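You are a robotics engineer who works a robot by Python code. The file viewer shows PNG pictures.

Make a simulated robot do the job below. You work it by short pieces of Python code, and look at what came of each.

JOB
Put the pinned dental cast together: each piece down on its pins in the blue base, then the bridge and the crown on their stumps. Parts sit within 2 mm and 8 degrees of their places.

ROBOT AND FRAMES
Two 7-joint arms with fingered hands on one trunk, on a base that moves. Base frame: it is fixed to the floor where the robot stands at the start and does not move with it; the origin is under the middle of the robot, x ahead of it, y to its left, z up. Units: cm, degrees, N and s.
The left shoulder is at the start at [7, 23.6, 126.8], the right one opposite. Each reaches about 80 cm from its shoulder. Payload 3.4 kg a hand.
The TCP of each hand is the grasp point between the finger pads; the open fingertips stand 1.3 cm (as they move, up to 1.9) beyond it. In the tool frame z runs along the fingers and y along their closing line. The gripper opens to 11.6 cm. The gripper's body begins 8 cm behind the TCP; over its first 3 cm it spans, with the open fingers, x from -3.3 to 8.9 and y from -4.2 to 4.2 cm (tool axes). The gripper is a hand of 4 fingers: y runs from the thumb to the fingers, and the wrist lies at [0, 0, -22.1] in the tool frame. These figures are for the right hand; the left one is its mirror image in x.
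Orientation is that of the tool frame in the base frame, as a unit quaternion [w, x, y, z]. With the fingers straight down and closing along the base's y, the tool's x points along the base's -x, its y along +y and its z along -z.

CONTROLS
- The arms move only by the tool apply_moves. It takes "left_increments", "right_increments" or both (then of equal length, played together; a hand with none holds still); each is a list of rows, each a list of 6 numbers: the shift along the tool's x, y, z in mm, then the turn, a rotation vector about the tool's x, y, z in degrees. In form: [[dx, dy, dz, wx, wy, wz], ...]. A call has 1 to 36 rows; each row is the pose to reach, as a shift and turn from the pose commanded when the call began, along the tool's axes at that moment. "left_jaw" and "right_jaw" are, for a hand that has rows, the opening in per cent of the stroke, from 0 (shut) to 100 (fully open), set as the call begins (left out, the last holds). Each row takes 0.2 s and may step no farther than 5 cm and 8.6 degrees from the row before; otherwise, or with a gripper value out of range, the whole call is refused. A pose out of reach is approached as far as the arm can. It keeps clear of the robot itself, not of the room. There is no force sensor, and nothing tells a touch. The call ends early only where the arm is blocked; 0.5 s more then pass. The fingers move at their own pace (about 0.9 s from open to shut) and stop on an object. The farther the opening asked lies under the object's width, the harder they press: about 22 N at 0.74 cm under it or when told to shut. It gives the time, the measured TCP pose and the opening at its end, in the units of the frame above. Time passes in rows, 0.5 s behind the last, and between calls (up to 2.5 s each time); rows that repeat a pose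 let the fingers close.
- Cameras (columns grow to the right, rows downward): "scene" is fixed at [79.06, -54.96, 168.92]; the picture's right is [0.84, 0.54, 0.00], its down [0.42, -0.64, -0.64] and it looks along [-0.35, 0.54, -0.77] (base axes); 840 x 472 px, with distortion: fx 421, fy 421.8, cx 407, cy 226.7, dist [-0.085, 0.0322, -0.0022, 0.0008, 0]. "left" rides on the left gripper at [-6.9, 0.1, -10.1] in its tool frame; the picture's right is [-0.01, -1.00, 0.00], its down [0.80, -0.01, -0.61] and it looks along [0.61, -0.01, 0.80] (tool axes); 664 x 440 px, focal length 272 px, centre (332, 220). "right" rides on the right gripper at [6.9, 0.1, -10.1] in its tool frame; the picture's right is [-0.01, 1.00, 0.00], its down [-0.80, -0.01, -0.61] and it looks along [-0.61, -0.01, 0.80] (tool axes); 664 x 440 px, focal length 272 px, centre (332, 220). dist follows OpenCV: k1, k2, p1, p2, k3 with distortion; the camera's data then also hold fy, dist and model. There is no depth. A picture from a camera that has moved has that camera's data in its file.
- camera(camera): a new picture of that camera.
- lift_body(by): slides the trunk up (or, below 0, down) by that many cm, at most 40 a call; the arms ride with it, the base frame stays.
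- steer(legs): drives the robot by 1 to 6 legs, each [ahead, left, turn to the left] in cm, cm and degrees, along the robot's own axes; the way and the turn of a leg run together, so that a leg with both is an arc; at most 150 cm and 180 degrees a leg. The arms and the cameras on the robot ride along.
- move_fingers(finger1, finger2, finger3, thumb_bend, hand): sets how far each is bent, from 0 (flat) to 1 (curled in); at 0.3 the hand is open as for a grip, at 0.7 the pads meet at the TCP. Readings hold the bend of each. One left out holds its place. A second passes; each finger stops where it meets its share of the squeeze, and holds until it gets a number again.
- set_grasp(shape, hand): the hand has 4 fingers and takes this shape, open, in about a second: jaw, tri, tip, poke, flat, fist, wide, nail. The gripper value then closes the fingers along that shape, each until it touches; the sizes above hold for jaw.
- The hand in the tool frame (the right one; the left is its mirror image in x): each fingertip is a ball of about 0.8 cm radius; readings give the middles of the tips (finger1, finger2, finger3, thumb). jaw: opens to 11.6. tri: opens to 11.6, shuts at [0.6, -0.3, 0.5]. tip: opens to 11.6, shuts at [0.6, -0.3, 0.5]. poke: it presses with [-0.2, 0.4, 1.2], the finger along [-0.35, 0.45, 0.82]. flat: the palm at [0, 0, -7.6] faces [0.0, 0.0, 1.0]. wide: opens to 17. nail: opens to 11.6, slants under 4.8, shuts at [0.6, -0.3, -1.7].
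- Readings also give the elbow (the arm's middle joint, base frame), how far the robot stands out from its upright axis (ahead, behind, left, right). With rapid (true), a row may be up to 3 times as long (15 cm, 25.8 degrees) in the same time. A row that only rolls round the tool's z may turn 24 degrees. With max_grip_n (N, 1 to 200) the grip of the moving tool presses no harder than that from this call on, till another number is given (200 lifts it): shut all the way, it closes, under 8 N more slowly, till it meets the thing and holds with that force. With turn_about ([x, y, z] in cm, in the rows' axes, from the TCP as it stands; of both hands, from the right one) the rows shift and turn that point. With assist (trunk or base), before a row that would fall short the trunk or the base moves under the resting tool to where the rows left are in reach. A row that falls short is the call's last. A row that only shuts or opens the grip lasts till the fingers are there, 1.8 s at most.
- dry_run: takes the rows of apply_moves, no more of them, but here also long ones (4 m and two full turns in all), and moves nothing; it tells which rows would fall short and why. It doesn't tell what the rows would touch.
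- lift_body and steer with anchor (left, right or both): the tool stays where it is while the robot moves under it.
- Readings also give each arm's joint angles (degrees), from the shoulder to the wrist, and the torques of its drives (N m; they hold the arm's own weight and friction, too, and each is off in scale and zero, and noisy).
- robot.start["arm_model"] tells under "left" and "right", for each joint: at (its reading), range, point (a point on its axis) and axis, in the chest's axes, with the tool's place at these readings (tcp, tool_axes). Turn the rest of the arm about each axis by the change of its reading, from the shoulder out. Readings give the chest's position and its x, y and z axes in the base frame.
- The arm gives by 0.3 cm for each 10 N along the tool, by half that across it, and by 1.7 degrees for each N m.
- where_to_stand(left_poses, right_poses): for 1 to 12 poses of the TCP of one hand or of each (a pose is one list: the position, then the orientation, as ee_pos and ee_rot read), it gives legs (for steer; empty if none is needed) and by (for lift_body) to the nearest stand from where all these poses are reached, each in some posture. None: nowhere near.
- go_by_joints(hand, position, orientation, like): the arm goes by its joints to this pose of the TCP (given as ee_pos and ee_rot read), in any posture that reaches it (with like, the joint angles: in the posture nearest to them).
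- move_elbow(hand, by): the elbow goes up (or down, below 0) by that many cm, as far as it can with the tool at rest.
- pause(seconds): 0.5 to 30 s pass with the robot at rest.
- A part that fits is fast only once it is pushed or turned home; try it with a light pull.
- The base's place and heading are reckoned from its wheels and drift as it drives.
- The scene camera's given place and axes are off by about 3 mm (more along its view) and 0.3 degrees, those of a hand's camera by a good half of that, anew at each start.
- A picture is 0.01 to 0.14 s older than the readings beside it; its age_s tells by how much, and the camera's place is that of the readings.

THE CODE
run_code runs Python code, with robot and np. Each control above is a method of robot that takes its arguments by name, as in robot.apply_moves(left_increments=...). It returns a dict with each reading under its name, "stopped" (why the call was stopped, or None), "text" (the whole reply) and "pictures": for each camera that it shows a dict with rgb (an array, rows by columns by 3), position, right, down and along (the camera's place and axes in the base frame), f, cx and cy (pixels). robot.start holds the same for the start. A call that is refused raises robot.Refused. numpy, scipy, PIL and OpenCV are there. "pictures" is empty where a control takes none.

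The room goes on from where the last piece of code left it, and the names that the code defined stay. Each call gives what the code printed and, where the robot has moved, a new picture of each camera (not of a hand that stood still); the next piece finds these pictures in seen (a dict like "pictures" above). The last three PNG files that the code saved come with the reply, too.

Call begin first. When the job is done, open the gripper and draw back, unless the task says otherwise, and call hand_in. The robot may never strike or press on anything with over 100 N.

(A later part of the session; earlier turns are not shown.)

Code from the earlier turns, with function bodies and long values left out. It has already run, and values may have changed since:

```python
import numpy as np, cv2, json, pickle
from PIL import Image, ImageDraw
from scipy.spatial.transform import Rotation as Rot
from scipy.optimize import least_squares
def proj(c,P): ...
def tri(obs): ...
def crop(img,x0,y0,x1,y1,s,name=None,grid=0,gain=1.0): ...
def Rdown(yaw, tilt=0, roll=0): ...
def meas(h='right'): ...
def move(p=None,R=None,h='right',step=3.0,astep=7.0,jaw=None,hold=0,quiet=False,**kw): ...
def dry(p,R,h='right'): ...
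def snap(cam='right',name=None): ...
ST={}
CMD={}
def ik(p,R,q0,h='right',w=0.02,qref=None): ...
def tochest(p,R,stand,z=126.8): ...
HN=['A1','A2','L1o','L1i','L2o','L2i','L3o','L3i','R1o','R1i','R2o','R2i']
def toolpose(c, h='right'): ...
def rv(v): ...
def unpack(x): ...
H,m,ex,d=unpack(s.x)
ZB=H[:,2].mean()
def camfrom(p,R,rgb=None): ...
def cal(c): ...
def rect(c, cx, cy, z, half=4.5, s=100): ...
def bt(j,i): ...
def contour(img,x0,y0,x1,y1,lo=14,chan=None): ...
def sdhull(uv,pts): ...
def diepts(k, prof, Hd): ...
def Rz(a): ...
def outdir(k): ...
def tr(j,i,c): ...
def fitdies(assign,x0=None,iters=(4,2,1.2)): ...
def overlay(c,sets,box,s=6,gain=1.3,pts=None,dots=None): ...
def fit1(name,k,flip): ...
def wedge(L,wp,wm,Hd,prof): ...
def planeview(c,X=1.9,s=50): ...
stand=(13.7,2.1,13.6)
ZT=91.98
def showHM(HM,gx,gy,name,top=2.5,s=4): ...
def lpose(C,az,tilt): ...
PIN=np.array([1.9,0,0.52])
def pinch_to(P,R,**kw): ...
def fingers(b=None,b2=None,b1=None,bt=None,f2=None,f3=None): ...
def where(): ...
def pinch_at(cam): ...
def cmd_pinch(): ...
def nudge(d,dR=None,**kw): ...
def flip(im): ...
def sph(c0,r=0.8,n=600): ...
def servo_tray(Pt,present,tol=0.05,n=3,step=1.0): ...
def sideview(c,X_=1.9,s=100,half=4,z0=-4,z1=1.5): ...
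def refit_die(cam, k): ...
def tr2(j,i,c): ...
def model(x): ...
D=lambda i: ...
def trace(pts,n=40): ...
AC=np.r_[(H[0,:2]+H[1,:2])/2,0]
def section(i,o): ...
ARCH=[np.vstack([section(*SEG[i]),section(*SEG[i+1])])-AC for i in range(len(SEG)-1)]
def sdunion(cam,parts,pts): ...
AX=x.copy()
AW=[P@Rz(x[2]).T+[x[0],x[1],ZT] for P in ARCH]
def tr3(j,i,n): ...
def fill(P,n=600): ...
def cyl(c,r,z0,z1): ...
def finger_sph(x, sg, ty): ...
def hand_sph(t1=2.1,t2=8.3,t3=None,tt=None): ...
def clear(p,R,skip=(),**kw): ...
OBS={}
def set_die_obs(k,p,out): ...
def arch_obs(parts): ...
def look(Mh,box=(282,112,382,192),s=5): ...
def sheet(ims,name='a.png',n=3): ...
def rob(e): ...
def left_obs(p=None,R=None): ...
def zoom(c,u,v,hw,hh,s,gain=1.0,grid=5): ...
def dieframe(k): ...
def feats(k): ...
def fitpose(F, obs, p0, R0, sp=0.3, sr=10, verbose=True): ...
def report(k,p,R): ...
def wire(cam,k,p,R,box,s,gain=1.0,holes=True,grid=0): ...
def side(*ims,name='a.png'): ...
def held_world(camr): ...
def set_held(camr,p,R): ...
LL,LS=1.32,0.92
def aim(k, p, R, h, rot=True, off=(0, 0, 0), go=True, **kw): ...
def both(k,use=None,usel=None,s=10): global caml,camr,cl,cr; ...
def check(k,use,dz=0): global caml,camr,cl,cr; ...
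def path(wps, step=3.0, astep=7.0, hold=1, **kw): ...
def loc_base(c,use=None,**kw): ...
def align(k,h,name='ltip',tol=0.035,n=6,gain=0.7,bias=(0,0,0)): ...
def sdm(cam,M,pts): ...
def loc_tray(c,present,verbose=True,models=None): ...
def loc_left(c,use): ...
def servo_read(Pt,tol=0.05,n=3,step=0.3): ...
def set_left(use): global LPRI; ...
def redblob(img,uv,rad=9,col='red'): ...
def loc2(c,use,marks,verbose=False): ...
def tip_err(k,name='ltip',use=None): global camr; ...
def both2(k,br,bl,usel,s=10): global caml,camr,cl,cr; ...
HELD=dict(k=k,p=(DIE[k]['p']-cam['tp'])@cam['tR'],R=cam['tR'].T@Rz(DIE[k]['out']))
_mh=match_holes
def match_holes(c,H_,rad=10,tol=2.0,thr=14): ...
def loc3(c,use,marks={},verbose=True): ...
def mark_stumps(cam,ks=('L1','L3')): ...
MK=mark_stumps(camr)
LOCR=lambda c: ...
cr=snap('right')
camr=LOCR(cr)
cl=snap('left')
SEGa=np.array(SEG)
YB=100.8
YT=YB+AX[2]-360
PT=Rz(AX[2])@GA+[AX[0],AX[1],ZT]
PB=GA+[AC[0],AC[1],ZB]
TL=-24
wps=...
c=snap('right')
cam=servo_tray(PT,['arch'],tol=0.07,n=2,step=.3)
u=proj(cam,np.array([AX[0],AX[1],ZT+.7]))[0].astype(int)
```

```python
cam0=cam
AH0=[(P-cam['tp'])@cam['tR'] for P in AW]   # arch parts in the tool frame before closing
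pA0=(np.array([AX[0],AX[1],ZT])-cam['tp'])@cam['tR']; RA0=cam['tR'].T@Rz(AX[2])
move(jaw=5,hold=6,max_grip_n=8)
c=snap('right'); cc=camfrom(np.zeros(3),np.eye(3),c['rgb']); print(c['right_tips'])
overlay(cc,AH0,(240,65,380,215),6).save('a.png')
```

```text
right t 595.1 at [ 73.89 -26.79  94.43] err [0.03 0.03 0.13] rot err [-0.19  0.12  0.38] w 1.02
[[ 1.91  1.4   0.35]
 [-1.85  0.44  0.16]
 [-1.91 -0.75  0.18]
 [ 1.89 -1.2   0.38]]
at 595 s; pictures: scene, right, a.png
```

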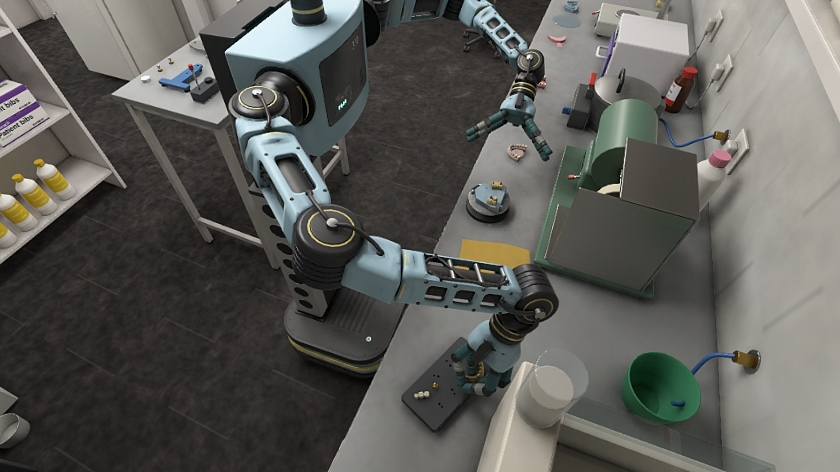

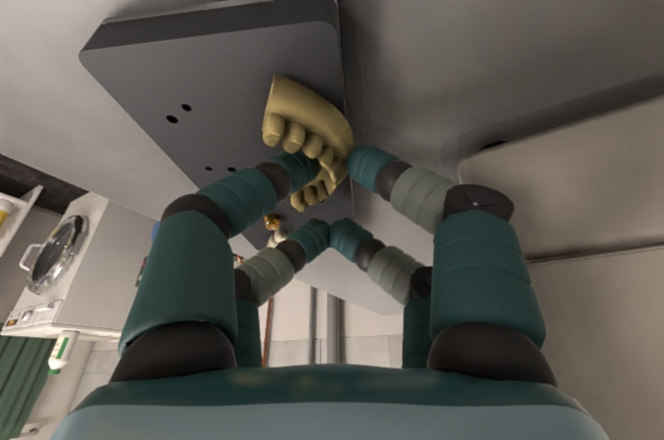

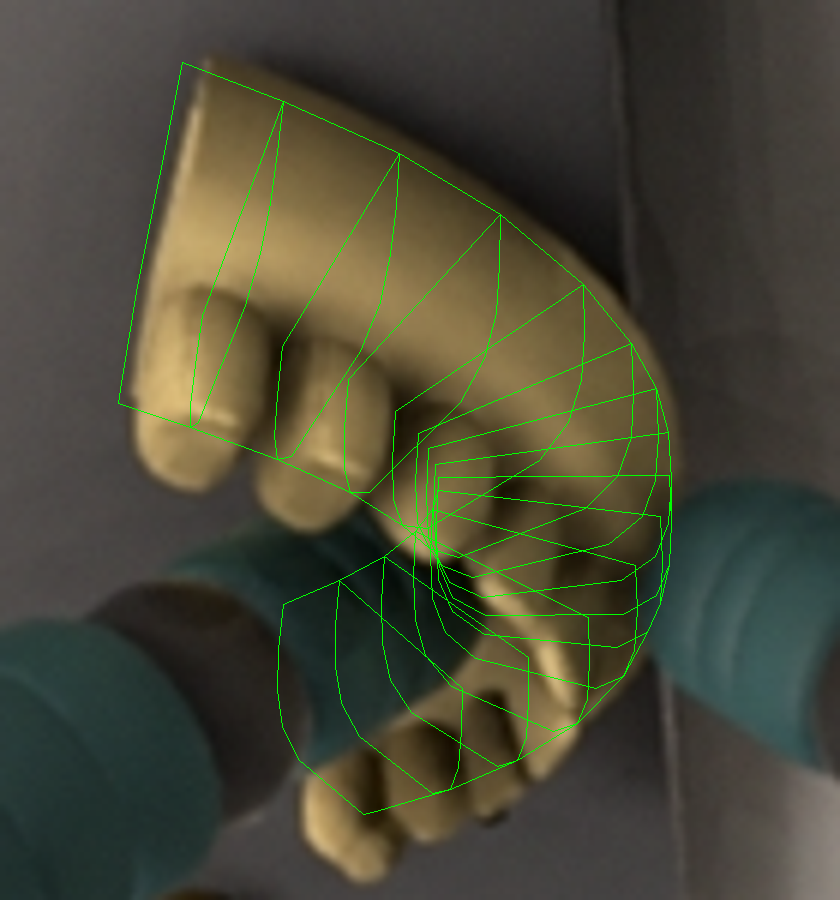

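```python
nudge([0,0,0.6],step=.15,hold=1)
c=snap('right'); i1=np.array(overlay(camfrom(np.zeros(3),np.eye(3),c['rgb']),AH0,(240,55,380,215),4))
nudge([0,0,2.2],step=.3,hold=1)
c=snap('right'); i2=np.array(overlay(camfrom(np.zeros(3),np.eye(3),c['rgb']),AH0,(240,55,380,215),4)); print(c['right_tips'])
Image.fromarray(np.hstack([i1,i2])).save('a.png')
```

```text
right t 596.4 at [ 73.82 -26.72  94.84] err [-0.04  0.1  -0.06] rot err [-0.19  0.12  0.38] w 1.01
right t 598.3 at [ 73.95 -26.61  96.96] err [ 0.09  0.21 -0.14] rot err [-0.19  0.12  0.38] w 1.02
[[ 1.91  1.4   0.35]
 [-1.85  0.44  0.16]
 [-1.91 -0.75  0.18]
 [ 1.89 -1.2   0.38]]
at 598 s; pictures: scene, right, a.png
```

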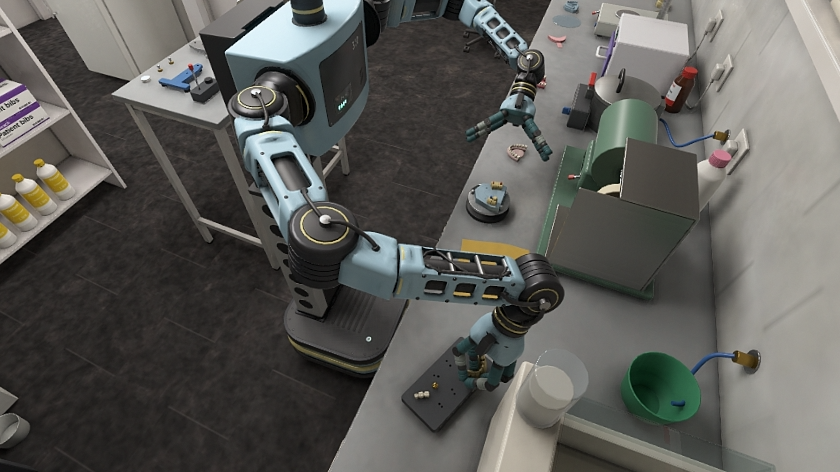

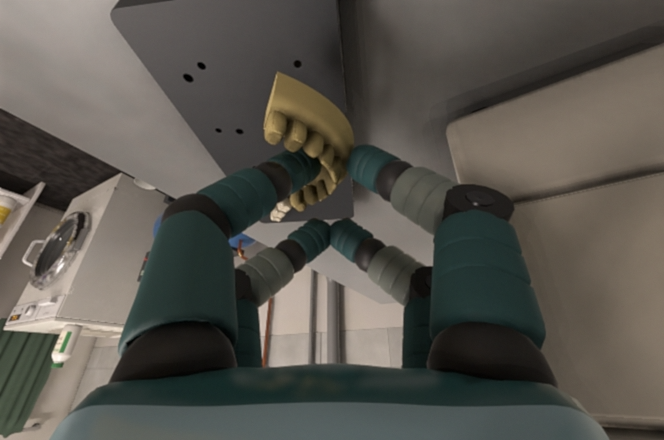

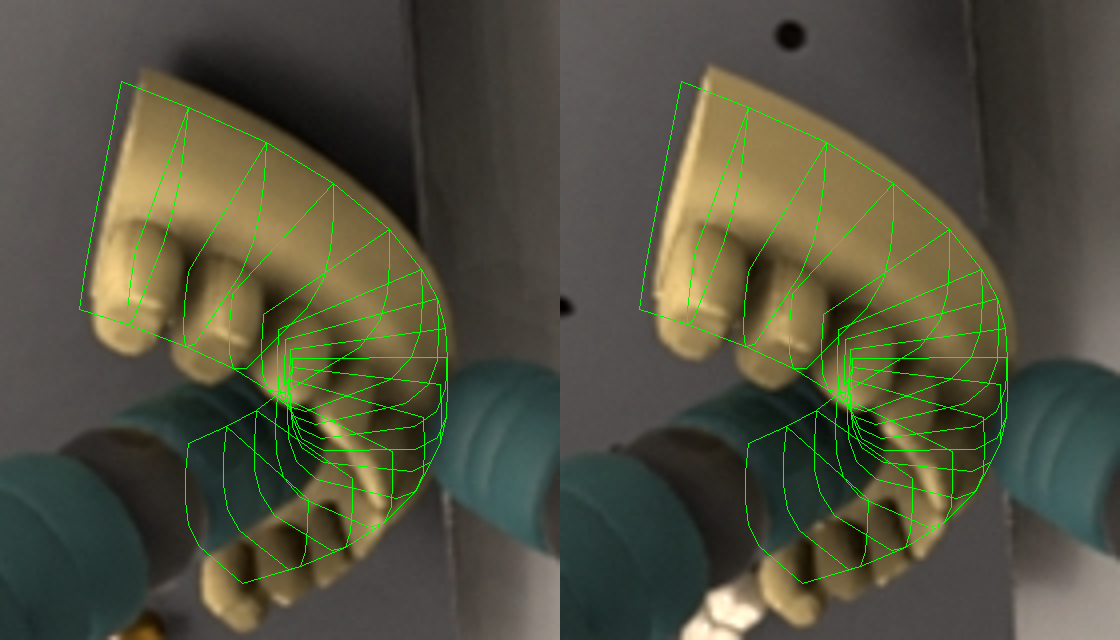

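```python
def chk(wps,n=4,**kw):
    for (Pa,Ra),(Pb,Rb) in zip(wps[:-1],wps[1:]):
        for t in np.linspace(0,1,n)[1:]:
            R=Rot.from_rotvec(t*Rot.from_matrix(Rb@Ra.T).as_rotvec()).as_matrix()@Ra; P=Pa+(Pb-Pa)*t
            print(P.round(1),clear(P-R@PIN,R,**kw))
del OBS['arch']
P0=cmd_pinch(); print(P0)
wps=[(P0,Rdown(YT,TL)),(P0+[-1,1,5],Rdown(YT+14,TL)),(np.array([67,-14,103.]),Rdown(-38,TL)),(np.array([60,-2,103.]),Rdown(32,TL)),(np.array([55,9,102.]),Rdown(87,TL)),(PB+[-.3,0,3.3],Rdown(YB,TL))]
chk(wps,t1=1.4,t2=.8)
```

```text
[ 74.338 -25.374  95.852]
[ 74.  -25.   97.5] {'box': 2.26}
[ 73.7 -24.7  99.2] {}
[ 73.3 -24.4 100.9] {}
[ 71.2 -20.9 101.6] {}
[ 69.1 -17.5 102.3] {}
[ 67. -14. 103.] {}
[ 64.7 -10.  103. ] {}
[ 62.3  -6.  103. ] {}
[ 60.  -2. 103.] {}
[ 58.3   1.7 102.7] {}
[ 56.7   5.3 102.3] {}
[ 55.   9. 102.] {}
[ 54.7  11.3 101.2] {}
[ 54.5  13.6 100.4] {}
[54.2 15.9 99.5] {'L1': 2.38}
at 598 s; pictures: none, as the robot has not moved
```

```python
path(wps[1:],hold=2)
cr=snap('right'); cl=snap('left'); print(cr['right_tips'])
i2=overlay(camfrom(np.zeros(3),np.eye(3),cr['rgb']),AH0,(240,25,380,215),4)
side(i2,crop(cl['rgb'],250,20,400,170,5,grid=10,gain=1.2),name='a.png')
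Image.fromarray(cl['rgb']).save('b.png')
```

```text
Traceback (most recent call last):
  File "code112", line 1, in <module>
    path(wps[1:],hold=2)
    ~~~~^^^^^^^^^^^^^^^^
AssertionError: right hand would fall short: row 29, 30, 31, 32, 33, 34, 35, 36 (row 29: joint 3, 5, 7 at its end (1 is at the shoulder); short by 0.5 cm and 65.0 degrees; another posture of the arm reaches the last pose; with assist the robot looks for a place from which the rows are in reach)
right fingertips at the last pose, as now bent (base frame): [[52.8, 15.6, 99.6], [53.1, 19.1, 101.3], [54.3, 19.3, 101.3], [55.4, 16.1, 99.6]]
at 598 s; pictures: scene
```

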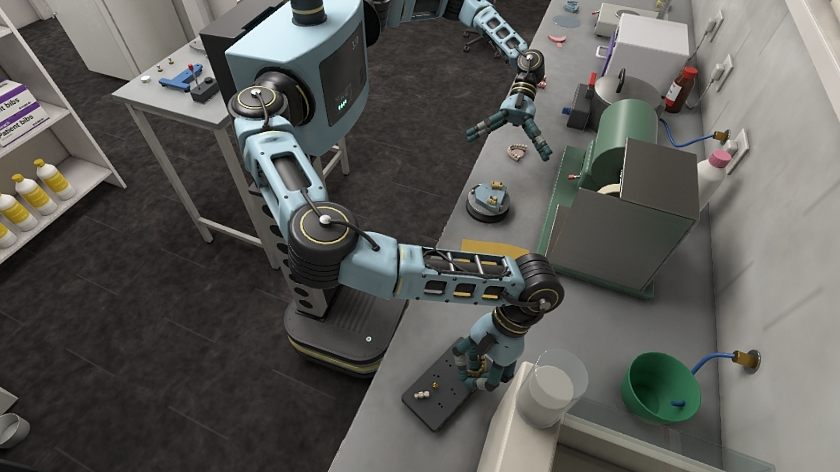

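```python
am=robot.start['arm_model']['right']; print([j['range'] for j in am['joints']] if 'joints' in am else am)
def rows_for(wps,step=3.,astep=7.):
    Pc=cmd_pinch(); 
    return None
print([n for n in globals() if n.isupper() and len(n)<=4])
q=np.array(ST['right_joint angles'])
for (Pa,Ra),(Pb,Rb) in zip(wps[:-1],wps[1:]):
    for t in (.5,1):
        R=Rot.from_rotvec(t*Rot.from_matrix(Rb@Ra.T).as_rotvec()).as_matrix()@Ra; P=Pa+(Pb-Pa)*t
        q,e,_=ik(*tochest(P-R@PIN,R,stand),q); print(P.round(1),q.round(0),round(e,3))
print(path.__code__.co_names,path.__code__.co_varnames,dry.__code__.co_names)
```

```text
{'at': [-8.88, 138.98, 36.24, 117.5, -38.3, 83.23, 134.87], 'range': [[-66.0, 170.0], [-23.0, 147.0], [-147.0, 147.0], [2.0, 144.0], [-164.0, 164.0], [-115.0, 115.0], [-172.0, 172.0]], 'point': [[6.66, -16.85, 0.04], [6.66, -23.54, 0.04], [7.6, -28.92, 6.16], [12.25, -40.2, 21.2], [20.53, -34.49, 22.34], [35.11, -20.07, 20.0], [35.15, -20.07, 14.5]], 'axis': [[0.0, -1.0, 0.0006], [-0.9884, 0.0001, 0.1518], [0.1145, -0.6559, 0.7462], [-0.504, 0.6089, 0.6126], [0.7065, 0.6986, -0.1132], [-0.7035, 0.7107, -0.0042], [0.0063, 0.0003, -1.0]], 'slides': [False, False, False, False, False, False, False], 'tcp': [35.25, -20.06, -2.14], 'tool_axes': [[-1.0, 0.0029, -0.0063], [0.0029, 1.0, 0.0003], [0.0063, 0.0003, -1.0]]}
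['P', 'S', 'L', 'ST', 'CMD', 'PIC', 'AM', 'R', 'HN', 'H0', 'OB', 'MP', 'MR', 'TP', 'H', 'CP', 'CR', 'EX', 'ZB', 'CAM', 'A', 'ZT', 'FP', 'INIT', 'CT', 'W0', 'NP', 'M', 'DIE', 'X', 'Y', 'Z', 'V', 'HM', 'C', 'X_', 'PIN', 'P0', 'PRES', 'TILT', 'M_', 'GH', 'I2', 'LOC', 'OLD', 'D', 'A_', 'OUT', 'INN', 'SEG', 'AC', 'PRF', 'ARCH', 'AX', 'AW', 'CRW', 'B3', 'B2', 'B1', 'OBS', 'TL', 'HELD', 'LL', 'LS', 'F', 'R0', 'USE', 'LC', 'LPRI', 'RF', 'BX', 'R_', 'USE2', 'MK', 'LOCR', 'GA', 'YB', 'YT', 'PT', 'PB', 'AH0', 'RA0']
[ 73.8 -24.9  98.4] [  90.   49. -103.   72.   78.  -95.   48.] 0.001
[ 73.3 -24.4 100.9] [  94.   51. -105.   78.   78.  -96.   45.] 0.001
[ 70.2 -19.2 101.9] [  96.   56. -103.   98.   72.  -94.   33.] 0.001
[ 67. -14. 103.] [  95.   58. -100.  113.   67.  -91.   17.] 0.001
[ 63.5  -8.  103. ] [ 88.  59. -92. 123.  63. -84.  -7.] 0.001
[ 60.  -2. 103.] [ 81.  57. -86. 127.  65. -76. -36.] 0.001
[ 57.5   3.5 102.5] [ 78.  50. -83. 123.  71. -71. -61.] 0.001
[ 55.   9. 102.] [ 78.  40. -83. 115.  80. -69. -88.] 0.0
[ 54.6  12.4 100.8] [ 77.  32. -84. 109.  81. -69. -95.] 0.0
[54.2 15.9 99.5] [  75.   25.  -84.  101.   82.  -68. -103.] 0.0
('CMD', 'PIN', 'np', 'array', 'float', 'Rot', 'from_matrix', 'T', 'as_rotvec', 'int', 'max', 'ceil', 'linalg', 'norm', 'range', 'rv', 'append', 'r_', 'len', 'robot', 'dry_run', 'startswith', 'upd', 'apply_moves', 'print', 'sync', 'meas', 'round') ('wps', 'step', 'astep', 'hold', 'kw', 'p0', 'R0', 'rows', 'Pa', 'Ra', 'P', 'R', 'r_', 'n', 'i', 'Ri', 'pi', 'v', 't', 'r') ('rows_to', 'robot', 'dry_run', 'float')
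at 598 s; pictures: none, as the robot has not moved
```

```python
print(type(CMD),CMD['right'] if isinstance(CMD,dict) else CMD)
def prow(wps,step=3.,astep=7.):
    p0,R0=CMD['right']; Pa,Ra=p0+R0@PIN,R0; rows=[]
    for P,R in wps:
        P=np.array(P,float); r_=Rot.from_matrix(R@Ra.T).as_rotvec(degrees=True); n=int(max(1,np.ceil(np.linalg.norm(P-Pa)/step),np.ceil(np.linalg.norm(r_)/astep)))
        for i in range(1,n+1):
            Ri=rv(r_*i/n)@Ra; pi=Pa+(P-Pa)*i/n-Ri@PIN
            rows.append(np.r_[10*R0.T@(pi-p0),Rot.from_matrix(R0.T@Ri).as_rotvec(degrees=True)].tolist())
        Pa,Ra=P,R
    return rows
def pdry(wps,**kw):
    rows=prow(wps,**kw)
    try: t=robot.dry_run(right_increments=rows)['text']
    except Exception as e: t='EXC '+str(e)
    print(len(rows),t[:330].replace('\n',' | '))
A_=np.array
alts={'a':[(P0+[-1,1,5],Rdown(YT+14,TL)),(A_([66,-10,103.]),Rdown(-45,TL)),(A_([57,9,102.]),Rdown(0,TL)),(A_([55,12,101.]),Rdown(60,TL)),(PB+[-.3,0,3.3],Rdown(YB,TL))],
'b':[(P0+[-1,1,5],Rdown(YT+14,TL)),(A_([69,-14,103.]),Rdown(-38,TL)),(A_([64,-2,103.]),Rdown(32,TL)),(A_([59,9,102.]),Rdown(87,TL)),(PB+[-.3,0,3.3],Rdown(YB,TL))],
'c':[(P0+[-1,1,5],Rdown(YT+14,TL)),(A_([66,-10,103.]),Rdown(-45,TL)),(A_([57,9,102.]),Rdown(0,TL))],
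'd':wps[1:]}
for k,w in alts.items(): print(k); pdry(w,astep=7.5)
```

```text
<class 'dict'> (array([ 73.857, -26.821,  97.1  ]), array([[ 0.288,  0.949, -0.128],
       [ 0.867, -0.315, -0.386],
       [-0.407,  0.   , -0.914]]))
a
32 right hand would fall short: row 28, 29, 30, 31, 32 (row 28: joint 5, 7 at its end (1 is at the shoulder); short by 0.2 cm and 71.0 degrees; another posture of the arm reaches the last pose; with assist the robot looks for a place from which the rows are in reach) | right fingertips at the last pose, as now bent (base frame): [[52
b
31 right hand would fall short: row 26, 27, 28, 29, 30, 31 (row 26: joint 3, 5, 7 at its end (1 is at the shoulder); short by 0.5 cm and 61.0 degrees; another posture of the arm reaches the last pose; with assist the robot looks for a place from which the rows are in reach) | right fingertips at the last pose, as now bent (base frame
c
17 every row is in reach | right fingertips at the last pose, as now bent (base frame): [[56.9, 10.4, 102.1], [60.3, 9.5, 103.8], [60.3, 8.3, 103.8], [56.9, 7.8, 102.1]]
d
31 right hand would fall short: row 26, 27, 28, 29, 30, 31 (row 26: joint 3, 5, 7 at its end (1 is at the shoulder); short by 0.4 cm and 65.0 degrees; another posture of the arm reaches the last pose; with assist the robot looks for a place from which the rows are in reach) | right fingertips at the last pose, as now bent (base frame
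at 598 s; pictures: scene
```

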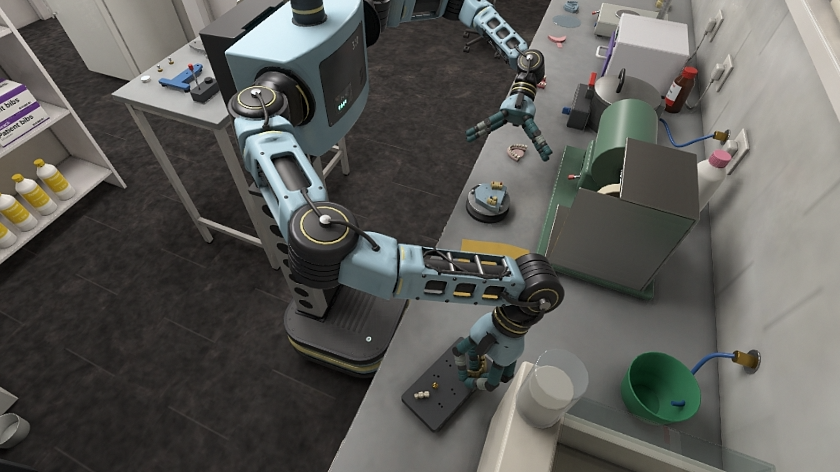

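```python
path(wps[1:4],hold=0)
path(wps[4:],hold=2)
cr=snap('right'); cl=snap('left'); print(cr['right_tips'])
i2=overlay(camfrom(np.zeros(3),np.eye(3),cr['rgb']),AH0,(240,25,380,215),4)
side(i2,crop(cl['rgb'],250,20,400,170,5,grid=10,gain=1.2),name='a.png')
Image.fromarray(cl['rgb']).save('b.png')
```

```text
t 603.5 err [ 0.14  0.09 -0.03] w 1.01 [89.5, 56.6, -95.6, 128.0, 66.0, -71.6, -32.6]
t 607.3 err [ 0.12  0.26 -0.05] w 1.0 [84.4, 24.1, -95.0, 101.6, 87.5, -60.3, -100.5]
[[ 1.91  1.4   0.35]
 [-1.85  0.44  0.16]
 [-1.91 -0.75  0.18]
 [ 1.89 -1.2   0.38]]
at 607 s; pictures: scene, right, a.png, b.png
```

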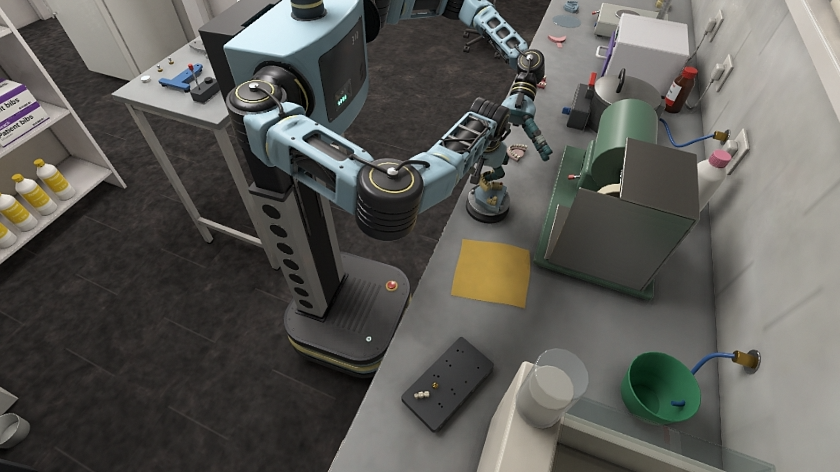

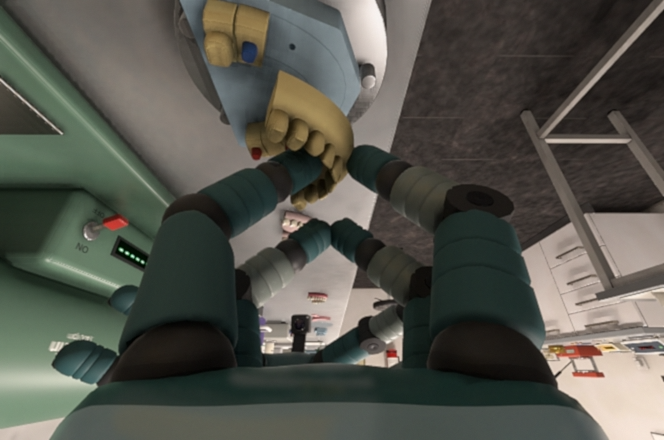

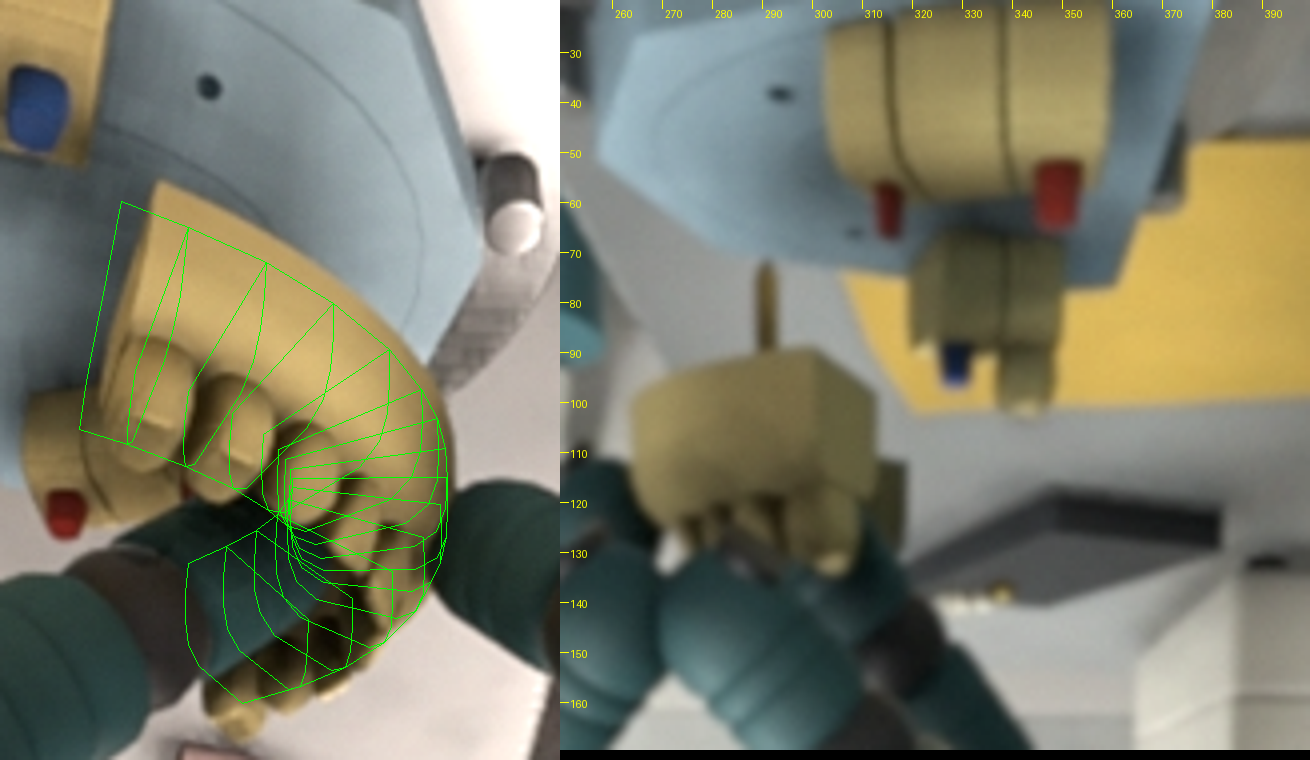

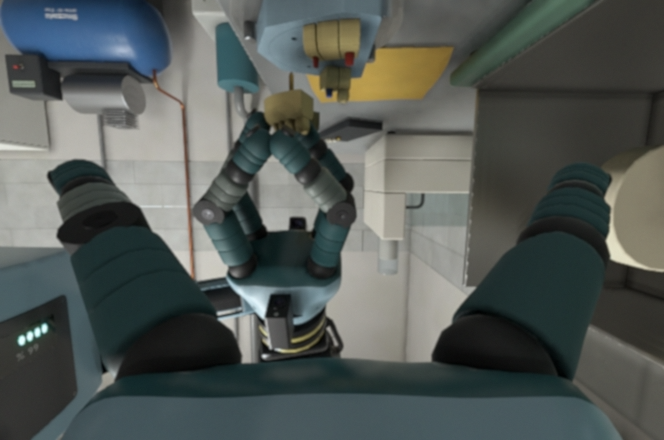

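```python
print(MK)
caml=loc_left(cl,['A1','A2'])
# blue stump mark from the earlier right picture (camr) and the left one
pb=dieframe('R1')[0]+[0,0,1.52]
ub=[(cm_,redblob(cm_['rgb'],redblob(cm_['rgb'],proj(cm_,pb)[0],10,'blue'),10,'blue')) for cm_ in (camr,caml)]
print(ub[0][1],proj(camr,pb),ub[1][1],proj(caml,pb)); print(tri(ub),pb)
for k in MK: print(k,redblob(cl['rgb'],proj(caml,MK[k])[0],8),proj(caml,MK[k]),dieframe(k)[0])
c0=cal(cr); print(proj(c0,H[HN.index('A2')]),proj(c0,pb),redblob(cr['rgb'],proj(c0,pb)[0],14,'blue'),proj(c0,MK['L3']),redblob(cr['rgb'],proj(c0,MK['L3'])[0],9))
ct=contour(cr['rgb'],190,2,370,220); ctl=contour(cl['rgb'],255,15,370,140)
side(overlay(c0,[],(190,0,370,220),4,gain=1,pts=ct),overlay(caml,[],(255,15,370,140),5,gain=1.1,pts=ctl),name='a.png'); print(ct[:3])
```

```text
{'L1': array([56.225, 18.536, 96.718]), 'L3': array([57.94 , 19.325, 96.718])}
left holes ['A1', 'A2'] corr [-0.02  0.01  0.01 -0.02  0.    0.  ]
[329.654 130.098] [[330.091 129.853]] [328.647  92.129] [[328.676  92.324]]
(array([57.894, 13.764, 96.675]), [0.25, 0.15]) [57.885 13.785 96.688]
L1 [315.317  61.099] [[314.945  62.038]] [56.233 18.55  95.168]
L3 [348.81   58.342] [[348.44   58.827]] [57.97  19.347 95.168]
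[[292.903  47.86 ]] [[250.132  54.228]] [248.829  51.989] [[257.095 153.496]] [255.975 152.926]
[[288.075 212.446  -0.166  -0.986]
 [286.757 212.512  -0.446  -0.895]
 [286.116 213.156  -0.597  -0.802]]
at 607 s; pictures: a.png
```

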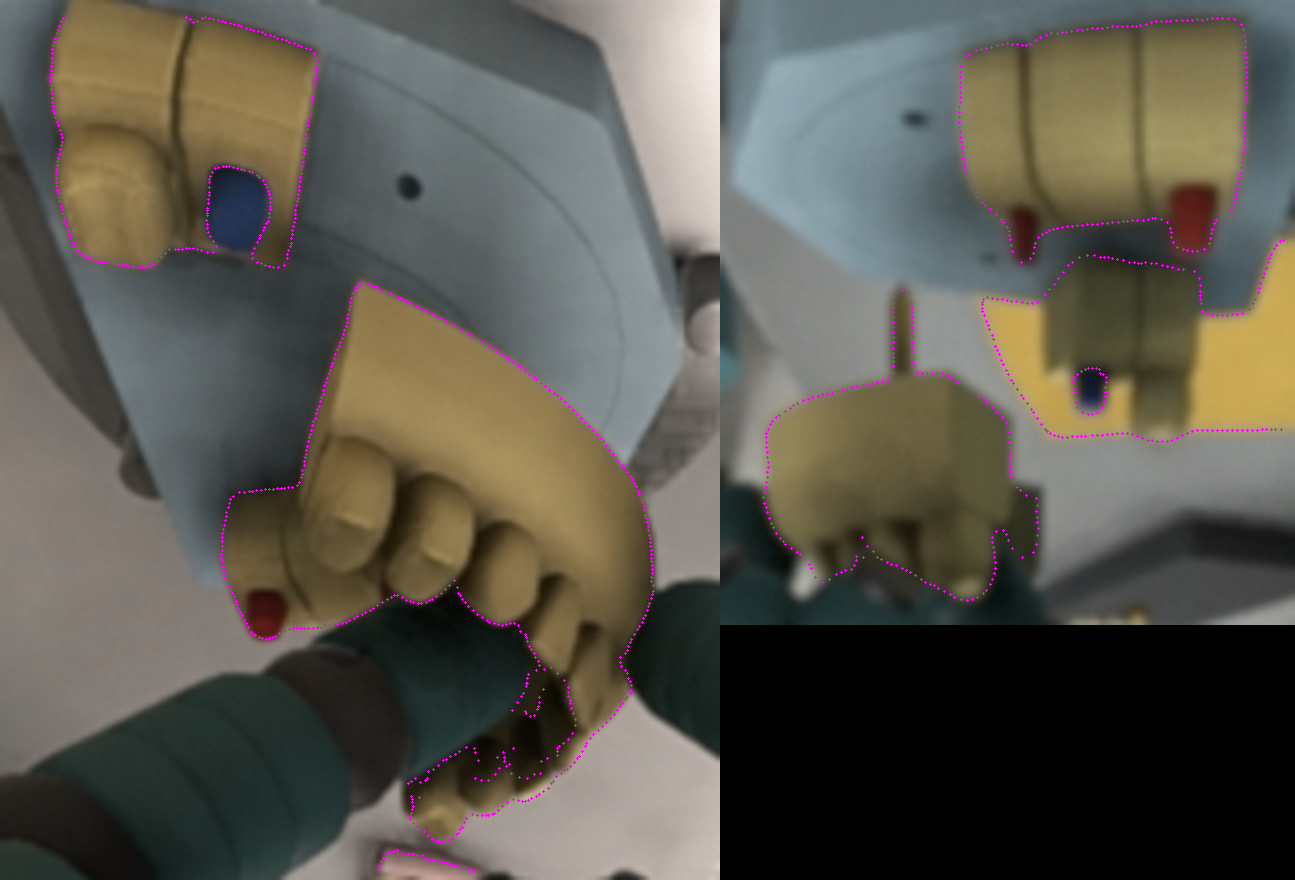

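```python
MK['R1']=np.array([57.894,13.764,96.68])
def loc4(c,use,marks,verbose=True,prior=None):
    p0,R0=toolpose(c); mk=lambda x: camfrom(p0+x[:3],rv(x[3:])@R0,c['rgb']); idx=np.array([HN.index(u) for u in use],int); x=np.zeros(6)
    for rad,tol in((7,3.0),(2.5,1.5)):
        ob=_mh(mk(x),H[idx],rad=rad,tol=tol,thr=10) if len(idx) else {}; P=[H[idx[i]] for i in ob]; U=[ob[i] for i in ob]; W=[.1]*len(P)
        for s_ in marks:
            Q=MK[s_]; col='blue' if s_=='R1' else 'red'; r_=12 if s_=='R1' else 9
            uv=redblob(c['rgb'],proj(mk(x),Q)[0],r_,col); uv=None if uv is None else redblob(c['rgb'],uv,r_,col)
            if uv is not None: P.append(Q);U.append(uv);W.append(.3)
        s=least_squares(lambda x:np.r_[rob(((proj(mk(x),np.array(P))-np.array(U))/np.array(W)[:,None]).ravel()),x[:3]/.07,x[3:]/.1],x); x=s.x
    if verbose: print('loc4',[use[i] for i in ob],len(P),x.round(2),s.fun[:-6].round(1))
    return mk(x)
camr=loc4(cr,['A2'],['R1','L3'])
A1l=np.r_[H[HN.index('A1')][:2]-AC[:2],0]; A2l=np.r_[H[HN.index('A2')][:2]-AC[:2],0]; AO=np.array([AC[0],AC[1],ZB])
FA={'ltip':A1l+[0,0,-LL],'lroot':A1l,'stip':A2l+[0,0,-LS],'sroot':A2l,'ro':np.r_[SEGa[14][1]-AC[:2],0],'ri':np.r_[SEGa[14][0]-AC[:2],0],'lo':np.r_[SEGa[0][1]-AC[:2],0],'li':np.r_[SEGa[0][0]-AC[:2],0]}
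def arep(p,R):
    print('rot',Rot.from_matrix(R).as_rotvec(degrees=True).round(1),'ltip',(p+R@FA['ltip']-AO-A1l).round(3),'stip',(p+R@FA['stip']-AO-A2l).round(3),'org',(p-AO).round(3))
def afit(cams,p0,R0,pts=(),sp=.3,sr=6,tols=(3,1.5,1.0),verbose=True):
    x=np.zeros(6+len(cams)); x[6:]=0.3
    cts=[contour(c['rgb'],*b) for c,b in cams]
    pose=lambda x:(p0+x[:3],rv(x[3:6])@R0)
    def parts(x): p,R=pose(x); return [P@R.T+p for P in ARCH]
    for tol in tols:
        sel=[]
        for i,((c,b),ct) in enumerate(zip(cams,cts)):
            sd,nn=sdm(c,parts(x),ct); ok=(np.abs(sd-x[6+i])<tol)&((nn*ct[:,2:]).sum(1)>0.93); sel.append(ct[ok])
        def f(x):
            p,R=pose(x); W=parts(x)
            r=[0.35*rob((sdm(c,W,s_)[0]-x[6+i])/0.25) for i,((c,b),s_) in enumerate(zip(cams,sel))]
            r+=[rob((proj(c,p+R@FA[n])[0]-uv)/np.array(sg)) for c,n,uv,sg in pts]
            return np.concatenate(r+[x[:3]/sp,x[3:6]/sr,(x[6:]-.3)/.15])
        s=least_squares(f,x,x_scale=.1,max_nfev=25); x=s.x
    C_=np.linalg.inv(s.jac.T@s.jac)
    if verbose: print('n',[len(a) for a in sel],'dx',x.round(2),'sd',np.sqrt(np.diag(C_)).round(2))
    return pose(x)+(sel,)
def awire(c,p,R,box,s,gain=1.0,pts=None):
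    im=overlay(c,[P@R.T+p for P in (ARCH[0],ARCH[2],ARCH[4],ARCH[6],ARCH[9],ARCH[11],ARCH[13])],box,s,gain=gain,pts=pts,dots=np.array([AO+A1l,AO+A2l]))
    dr=ImageDraw.Draw(im); o=np.array([max(0,int(box[0])),max(0,int(box[1]))])
    for a,b in(('lroot','ltip'),('sroot','stip')):
        q=(proj(c,np.array([p+R@FA[a],p+R@FA[b]]))-o+.5)*s; dr.line([tuple(q[0]),tuple(q[1])],fill=(0,255,255))
    return im
p0=camr['tp']+camr['tR']@pA0; R0=camr['tR']@RA0
obs=[(camr,'ro',np.array([279.0,69.75]),.5),(caml,'ltip',np.array([290.9,71.8]),.4),(caml,'lo',np.array([299.9,89.1]),.7),(caml,'li',np.array([312.7,99.1]),.7)]
s=least_squares(lambda x: np.r_[np.concatenate([(proj(c,p0+x[:3]+rv(x[3:])@R0@FA[n])[0]-uv)/sg for c,n,uv,sg in obs]),x[:3]/.3,x[3:]/8],np.zeros(6)); print(s.x.round(2),s.fun.round(1))
p,R,sel=afit([(camr,(255,60,370,175)),(caml,(255,80,325,128))],p0+s.x[:3],rv(s.x[3:])@R0,obs[1:2]); arep(p,R)
side(awire(camr,p,R,(250,40,370,215),5,pts=sel[0]),awire(caml,p,R,(255,30,330,140),8,1.1,pts=sel[1]),name='a.png')
```

```text
loc4 ['A2'] 3 [-0.04  0.06 -0.01  0.    0.02  0.03] [ 0.1  0.2 -0.6 -0.3  0.8 -0.4]
[-0.08 -0.07 -0.09  1.03 -1.13 -4.22] [ 0.1  0.   0.3  0.3 -0.9  0.1  0.8 -0.6 -0.3 -0.2 -0.3  0.1 -0.1 -0.5]
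n [151, 71] dx [ 0.01  0.03 -0.    0.67  1.11 -0.33  0.18  0.26] sd [0.01 0.02 0.01 0.43 0.42 0.21 0.14 0.11]
rot [ 1.3 -0.1 -4.8] ltip [-0.172  0.308  1.957] stip [-0.467  0.21   2.28 ] org [-0.323  0.234  3.238]
at 607 s; pictures: a.png
```

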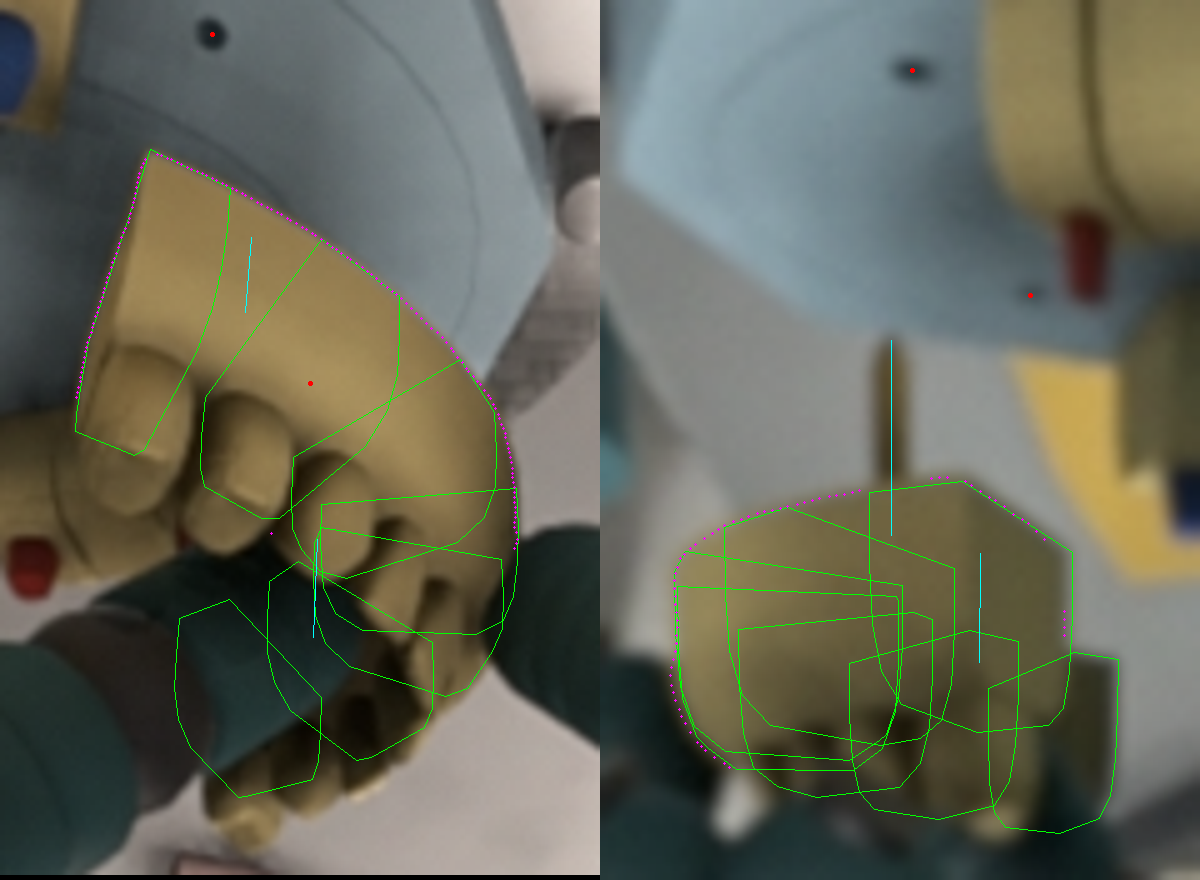

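```python
def aset(camr,p,R): HELD.update(k='arch',p=(p-camr['tp'])@camr['tR'],R=camr['tR'].T@R)
def aaim(p,R,h,rot=True,off=(0,0,0),gain=1.,**kw):
    dR=R.T if rot else np.eye(3); tip=p+R@FA['ltip']; tgt=AO+A1l+[0,0,h]+np.array(off); pc=camr['tp']+camr['tR']@PIN
    d=tgt+dR@(pc-tip)-pc; print('shift',d.round(3)); nudge(gain*d,dR,quiet=True,**kw)
def pin_uv(c,p,R):
    # sub-pixel column of the long pin, and row of its tip, in the left picture
    a,b=proj(c,np.array([p+R@FA['ltip'],p+R@FA['lroot']])); img=c['rgb'].astype(float); Y=img[...,0]+img[...,1]-2*img[...,2]
    out=[]
    for v in range(int(a[1])-4,int(a[1])+13):
        u0=int(round(a[0]+(b[0]-a[0])*(v-a[1])/(b[1]-a[1]))); us=np.arange(u0-5,u0+6); y=Y[v,us]; w=np.clip(y-(y[:2].mean()+y[-2:].mean())/2,0,None)
        out.append((v,w.sum(),(w*us).sum()/max(w.sum(),1e-6)))
    return np.array(out)
def asee(usel=('A1','A2'),user=('A2',),marks=('R1',),tip=True,show=True,sr=2,sp=.12):
    global cr,cl,camr,caml,p,R
    cr=snap('right'); cl=snap('left'); camr=loc4(cr,list(user),marks); caml=loc_left(cl,list(usel)); p,R=held_world(camr); pts=[]
    if tip:
        o=pin_uv(caml,p,R); full=np.median(o[-7:,1]); i=np.argmax(o[:,1]>0.35*full); vt=np.interp(.35*full,o[i-1:i+1,1],o[i-1:i+1,0]); ut=o[i+1:i+7,2].mean()
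        print('tip px',round(ut,2),round(vt,2),'pred',proj(caml,p+R@FA['ltip'])[0].round(2)); pts=[(caml,'ltip',np.array([ut,vt-.3]),(.15,.5))]
    ul=proj(caml,p+[0,0,.6])[0].astype(int); bl=(ul[0]-38,ul[1]-30,ul[0]+30,ul[1]+22)
    p,R,sel=afit([(camr,(255,60,370,175)),(caml,bl)],p,R,pts,sp=sp,sr=sr,tols=(2,1.)); arep(p,R); aset(camr,p,R)
    if show: side(awire(camr,p,R,(230,40,370,215),5,pts=sel[0]),awire(caml,p,R,(bl[0]-3,bl[1]-25,bl[2]+8,bl[3]+15),8,1.1,pts=sel[1]),name='a.png')
aset(camr,p,R); aaim(p,R,0.6,off=(-.12,0,0),step=.5,hold=2)
asee()
```

```text
shift [ 0.208 -0.299 -1.315]
loc4 ['A2'] 2 [-0.03 -0.02  0.01  0.02  0.03 -0.02] [ 0.2  0.4 -0.5 -2.5]
left holes ['A1'] corr [-0.01 -0.    0.01 -0.01  0.   -0.  ]
tip px 290.42 48.93 pred [290.34  50.19]
n [147, 55] dx [-0.01  0.02 -0.05 -0.43 -0.14 -0.35  0.26  0.28] sd [0.   0.02 0.01 0.49 0.27 0.16 0.13 0.11]
rot [-0.3  0.2 -0.5] ltip [-0.162 -0.124  0.526] stip [-0.191 -0.132  0.943] org [-0.173 -0.121  1.855]
at 608 s; pictures: scene, right, a.png
```

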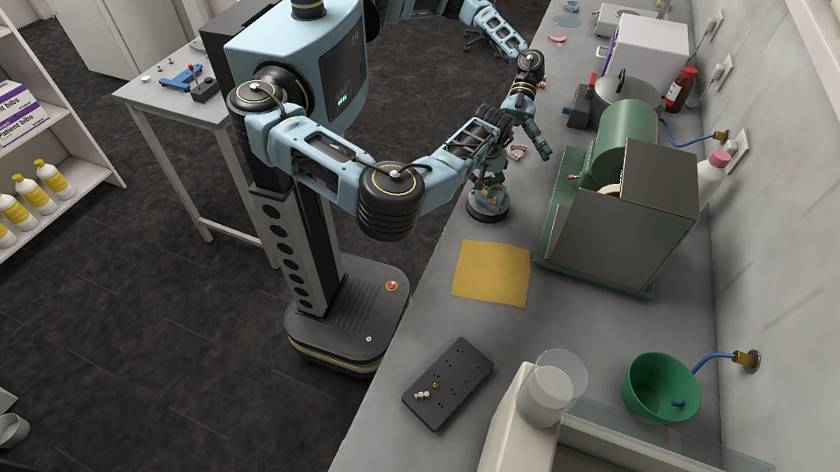

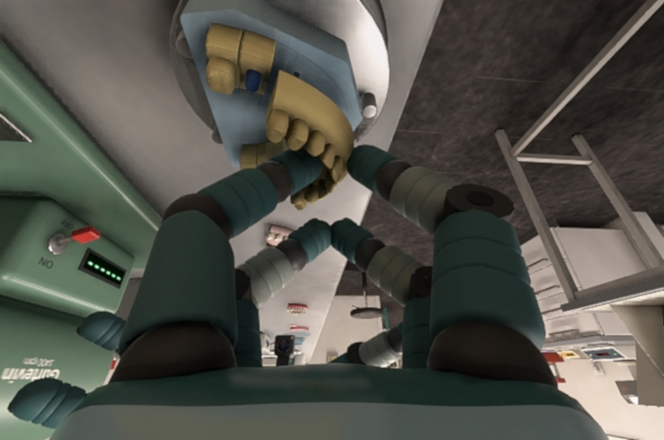

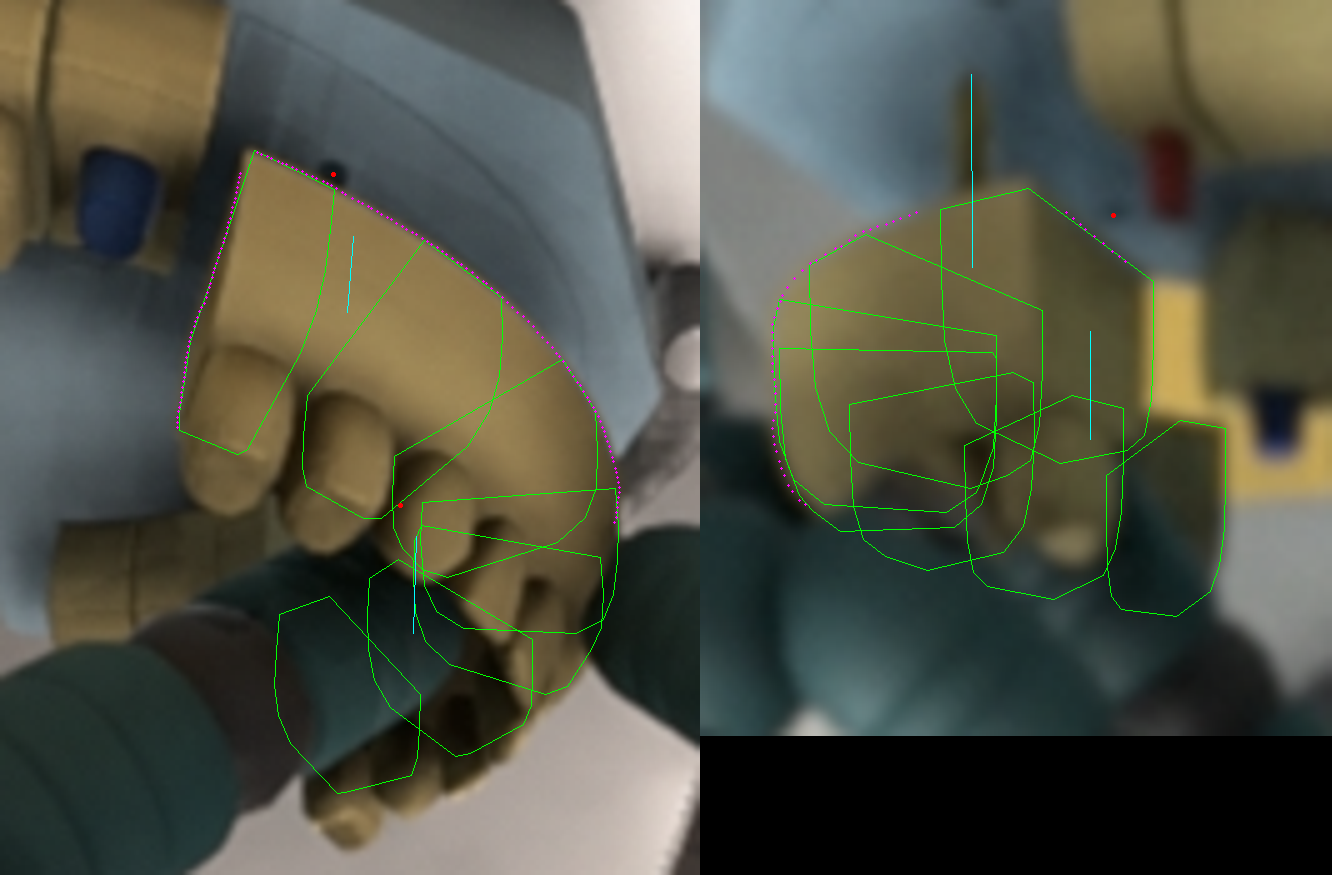

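```python
pr,Rr=meas('right'); save_left=OBS['left'].copy(); print(meas('left')[0],ST['left_joint angles'],ST['left_elbow'])
def ltest(C,az,tilt):
    pl,Rl=lpose(C,az,tilt); left_obs(pl,Rl); d=clear(pr,Rr,t1=1.4,t2=.8); Lp=OBS['left']
    from scipy.spatial import cKDTree
    o={k:round(cKDTree(OBS[k]).query(Lp)[0].min(),1) for k in('base','stand','lathe','L1','L3')}
    Sr=hand_sph(t1=1.4,t2=.8); dd=min(np.linalg.norm(Lp-(s[:3]@Rr.T+pr),axis=1).min()-s[3] for s in Sr)
    print(C,az,tilt,pl.round(1),'right hand',round(dd,1),o,'zmin',Lp[:,2].min().round(1)); OBS['left']=save_left; return pl,Rl
for C,az in(((41,26.3,102.5),-35),((39,22,102),-20),((43,29,102.5),-46)):
    pl,Rl=ltest(C,az,62); print('   ',str(dry(pl,Rl,'left'))[:260])
```

```text
[ 56.43  22.49 104.35] [74.8, 59.9, -91.6, 98.9, -38.4, 50.7, 7.4] [25.05, 52.01, 123.1]
(41, 26.3, 102.5) -35 62 [ 51.   19.4 103.9] right hand 4.6 {'base': np.float64(10.0), 'stand': np.float64(10.5), 'lathe': np.float64(15.4), 'L1': np.float64(10.0), 'L3': np.float64(9.8)} zmin 100.6
    every row is in reach
left fingertips at the last pose, as now bent (base frame): [[44.1, 12.7, 102.7], [45.5, 11.7, 106.1], [56.3, 27.1, 106.1], [54.8, 27.9, 102.7]]
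(39, 22, 102) -20 62 [ 50.5  17.9 103.4] right hand 3.9 {'base': np.float64(10.2), 'stand': np.float64(10.1), 'lathe': np.float64(18.0), 'L1': np.float64(9.9), 'L3': np.float64(10.1)} zmin 100.1
    left hand would fall short: row 3 (row 3: joint 4, 5 at its end (1 is at the shoulder); short by 1.1 cm and 8.0 degrees; the last pose is in reach with the trunk moved by 5.0 cm; with assist the robot looks for a place from which the rows are in reach)
left fi
(43, 29, 102.5) -46 62 [ 51.5  20.3 103.9] right hand 4.6 {'base': np.float64(9.8), 'stand': np.float64(10.4), 'lathe': np.float64(13.7), 'L1': np.float64(10.0), 'L3': np.float64(9.4)} zmin 100.6
    every row is in reach
left fingertips at the last pose, as now bent (base frame): [[43.4, 15.1, 102.7], [44.7, 13.8, 106.1], [58.2, 26.9, 106.1], [56.9, 27.9, 102.7]]
at 608 s; pictures: scene
```

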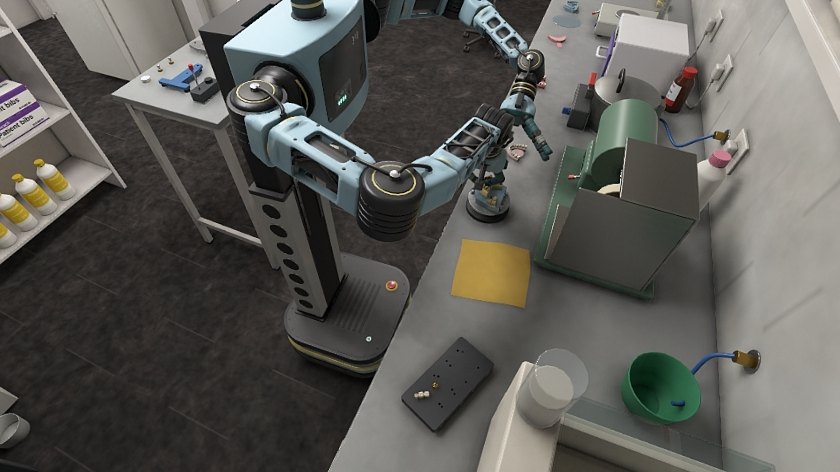

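```python
orb=[((50.5,33.5,103),-68),((46.5,31.5,102.5),-57),((43.3,29,102),-46),((41,26.3,101.5),-35)]
LP=[ltest(C,az,62) for C,az in orb]
```

```text
(50.5, 33.5, 103) -68 62 [ 55.1  22.3 104.4] right hand 3.5 {'base': np.float64(10.4), 'stand': np.float64(10.7), 'lathe': np.float64(8.0), 'L1': np.float64(11.1), 'L3': np.float64(10.3)} zmin 101.1
(46.5, 31.5, 102.5) -57 62 [ 53.2  21.4 103.9] right hand 3.7 {'base': np.float64(9.7), 'stand': np.float64(10.6), 'lathe': np.float64(10.7), 'L1': np.float64(10.5), 'L3': np.float64(9.4)} zmin 100.6
(43.3, 29, 102) -46 62 [ 51.8  20.3 103.4] right hand 4.2 {'base': np.float64(9.4), 'stand': np.float64(10.0), 'lathe': np.float64(13.2), 'L1': np.float64(9.7), 'L3': np.float64(9.1)} zmin 100.1
(41, 26.3, 101.5) -35 62 [ 51.   19.4 102.9] right hand 4.3 {'base': np.float64(9.3), 'stand': np.float64(9.7), 'lathe': np.float64(15.1), 'L1': np.float64(9.5), 'L3': np.float64(9.3)} zmin 99.6
at 608 s; pictures: none, as the robot has not moved
```

```python
nudge([0,0,.5],step=.3,quiet=True)
for pl,Rl in LP[1::2]: move(pl,Rl,h='left',step=2,astep=5)
move(h='left',hold=2)
left_obs(); cam_=set_left(['A1','A2'])
cl=snap('left'); u=proj(cam_,AO+[0,0,1])[0].astype(int)
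overlay(cam_,[],(u[0]-70,u[1]-55,u[0]+70,u[1]+65),7,dots=np.array([AO+A1l,AO+A2l]+list(MK.values()))).save('a.png')
```

```text
left t 610.9 at [ 53.31  21.37 103.8 ] err [ 0.1   0.01 -0.05] rot err [0.15 0.04 0.19] w 17.06
left t 612.6 at [ 50.94  19.48 102.88] err [-0.08  0.07  0.03] rot err [ 0.11 -0.05 -0.24] w 17.06
left t 613.3 at [ 51.14  19.46 102.9 ] err [0.12 0.05 0.05] rot err [ 0.15 -0.06 -0.09] w 17.06
left holes ['A1'] rms 0.00 corr [-0.12 -0.2  -0.02 -0.02  0.02 -0.06]
at 613 s; pictures: scene, right, left, a.png
```

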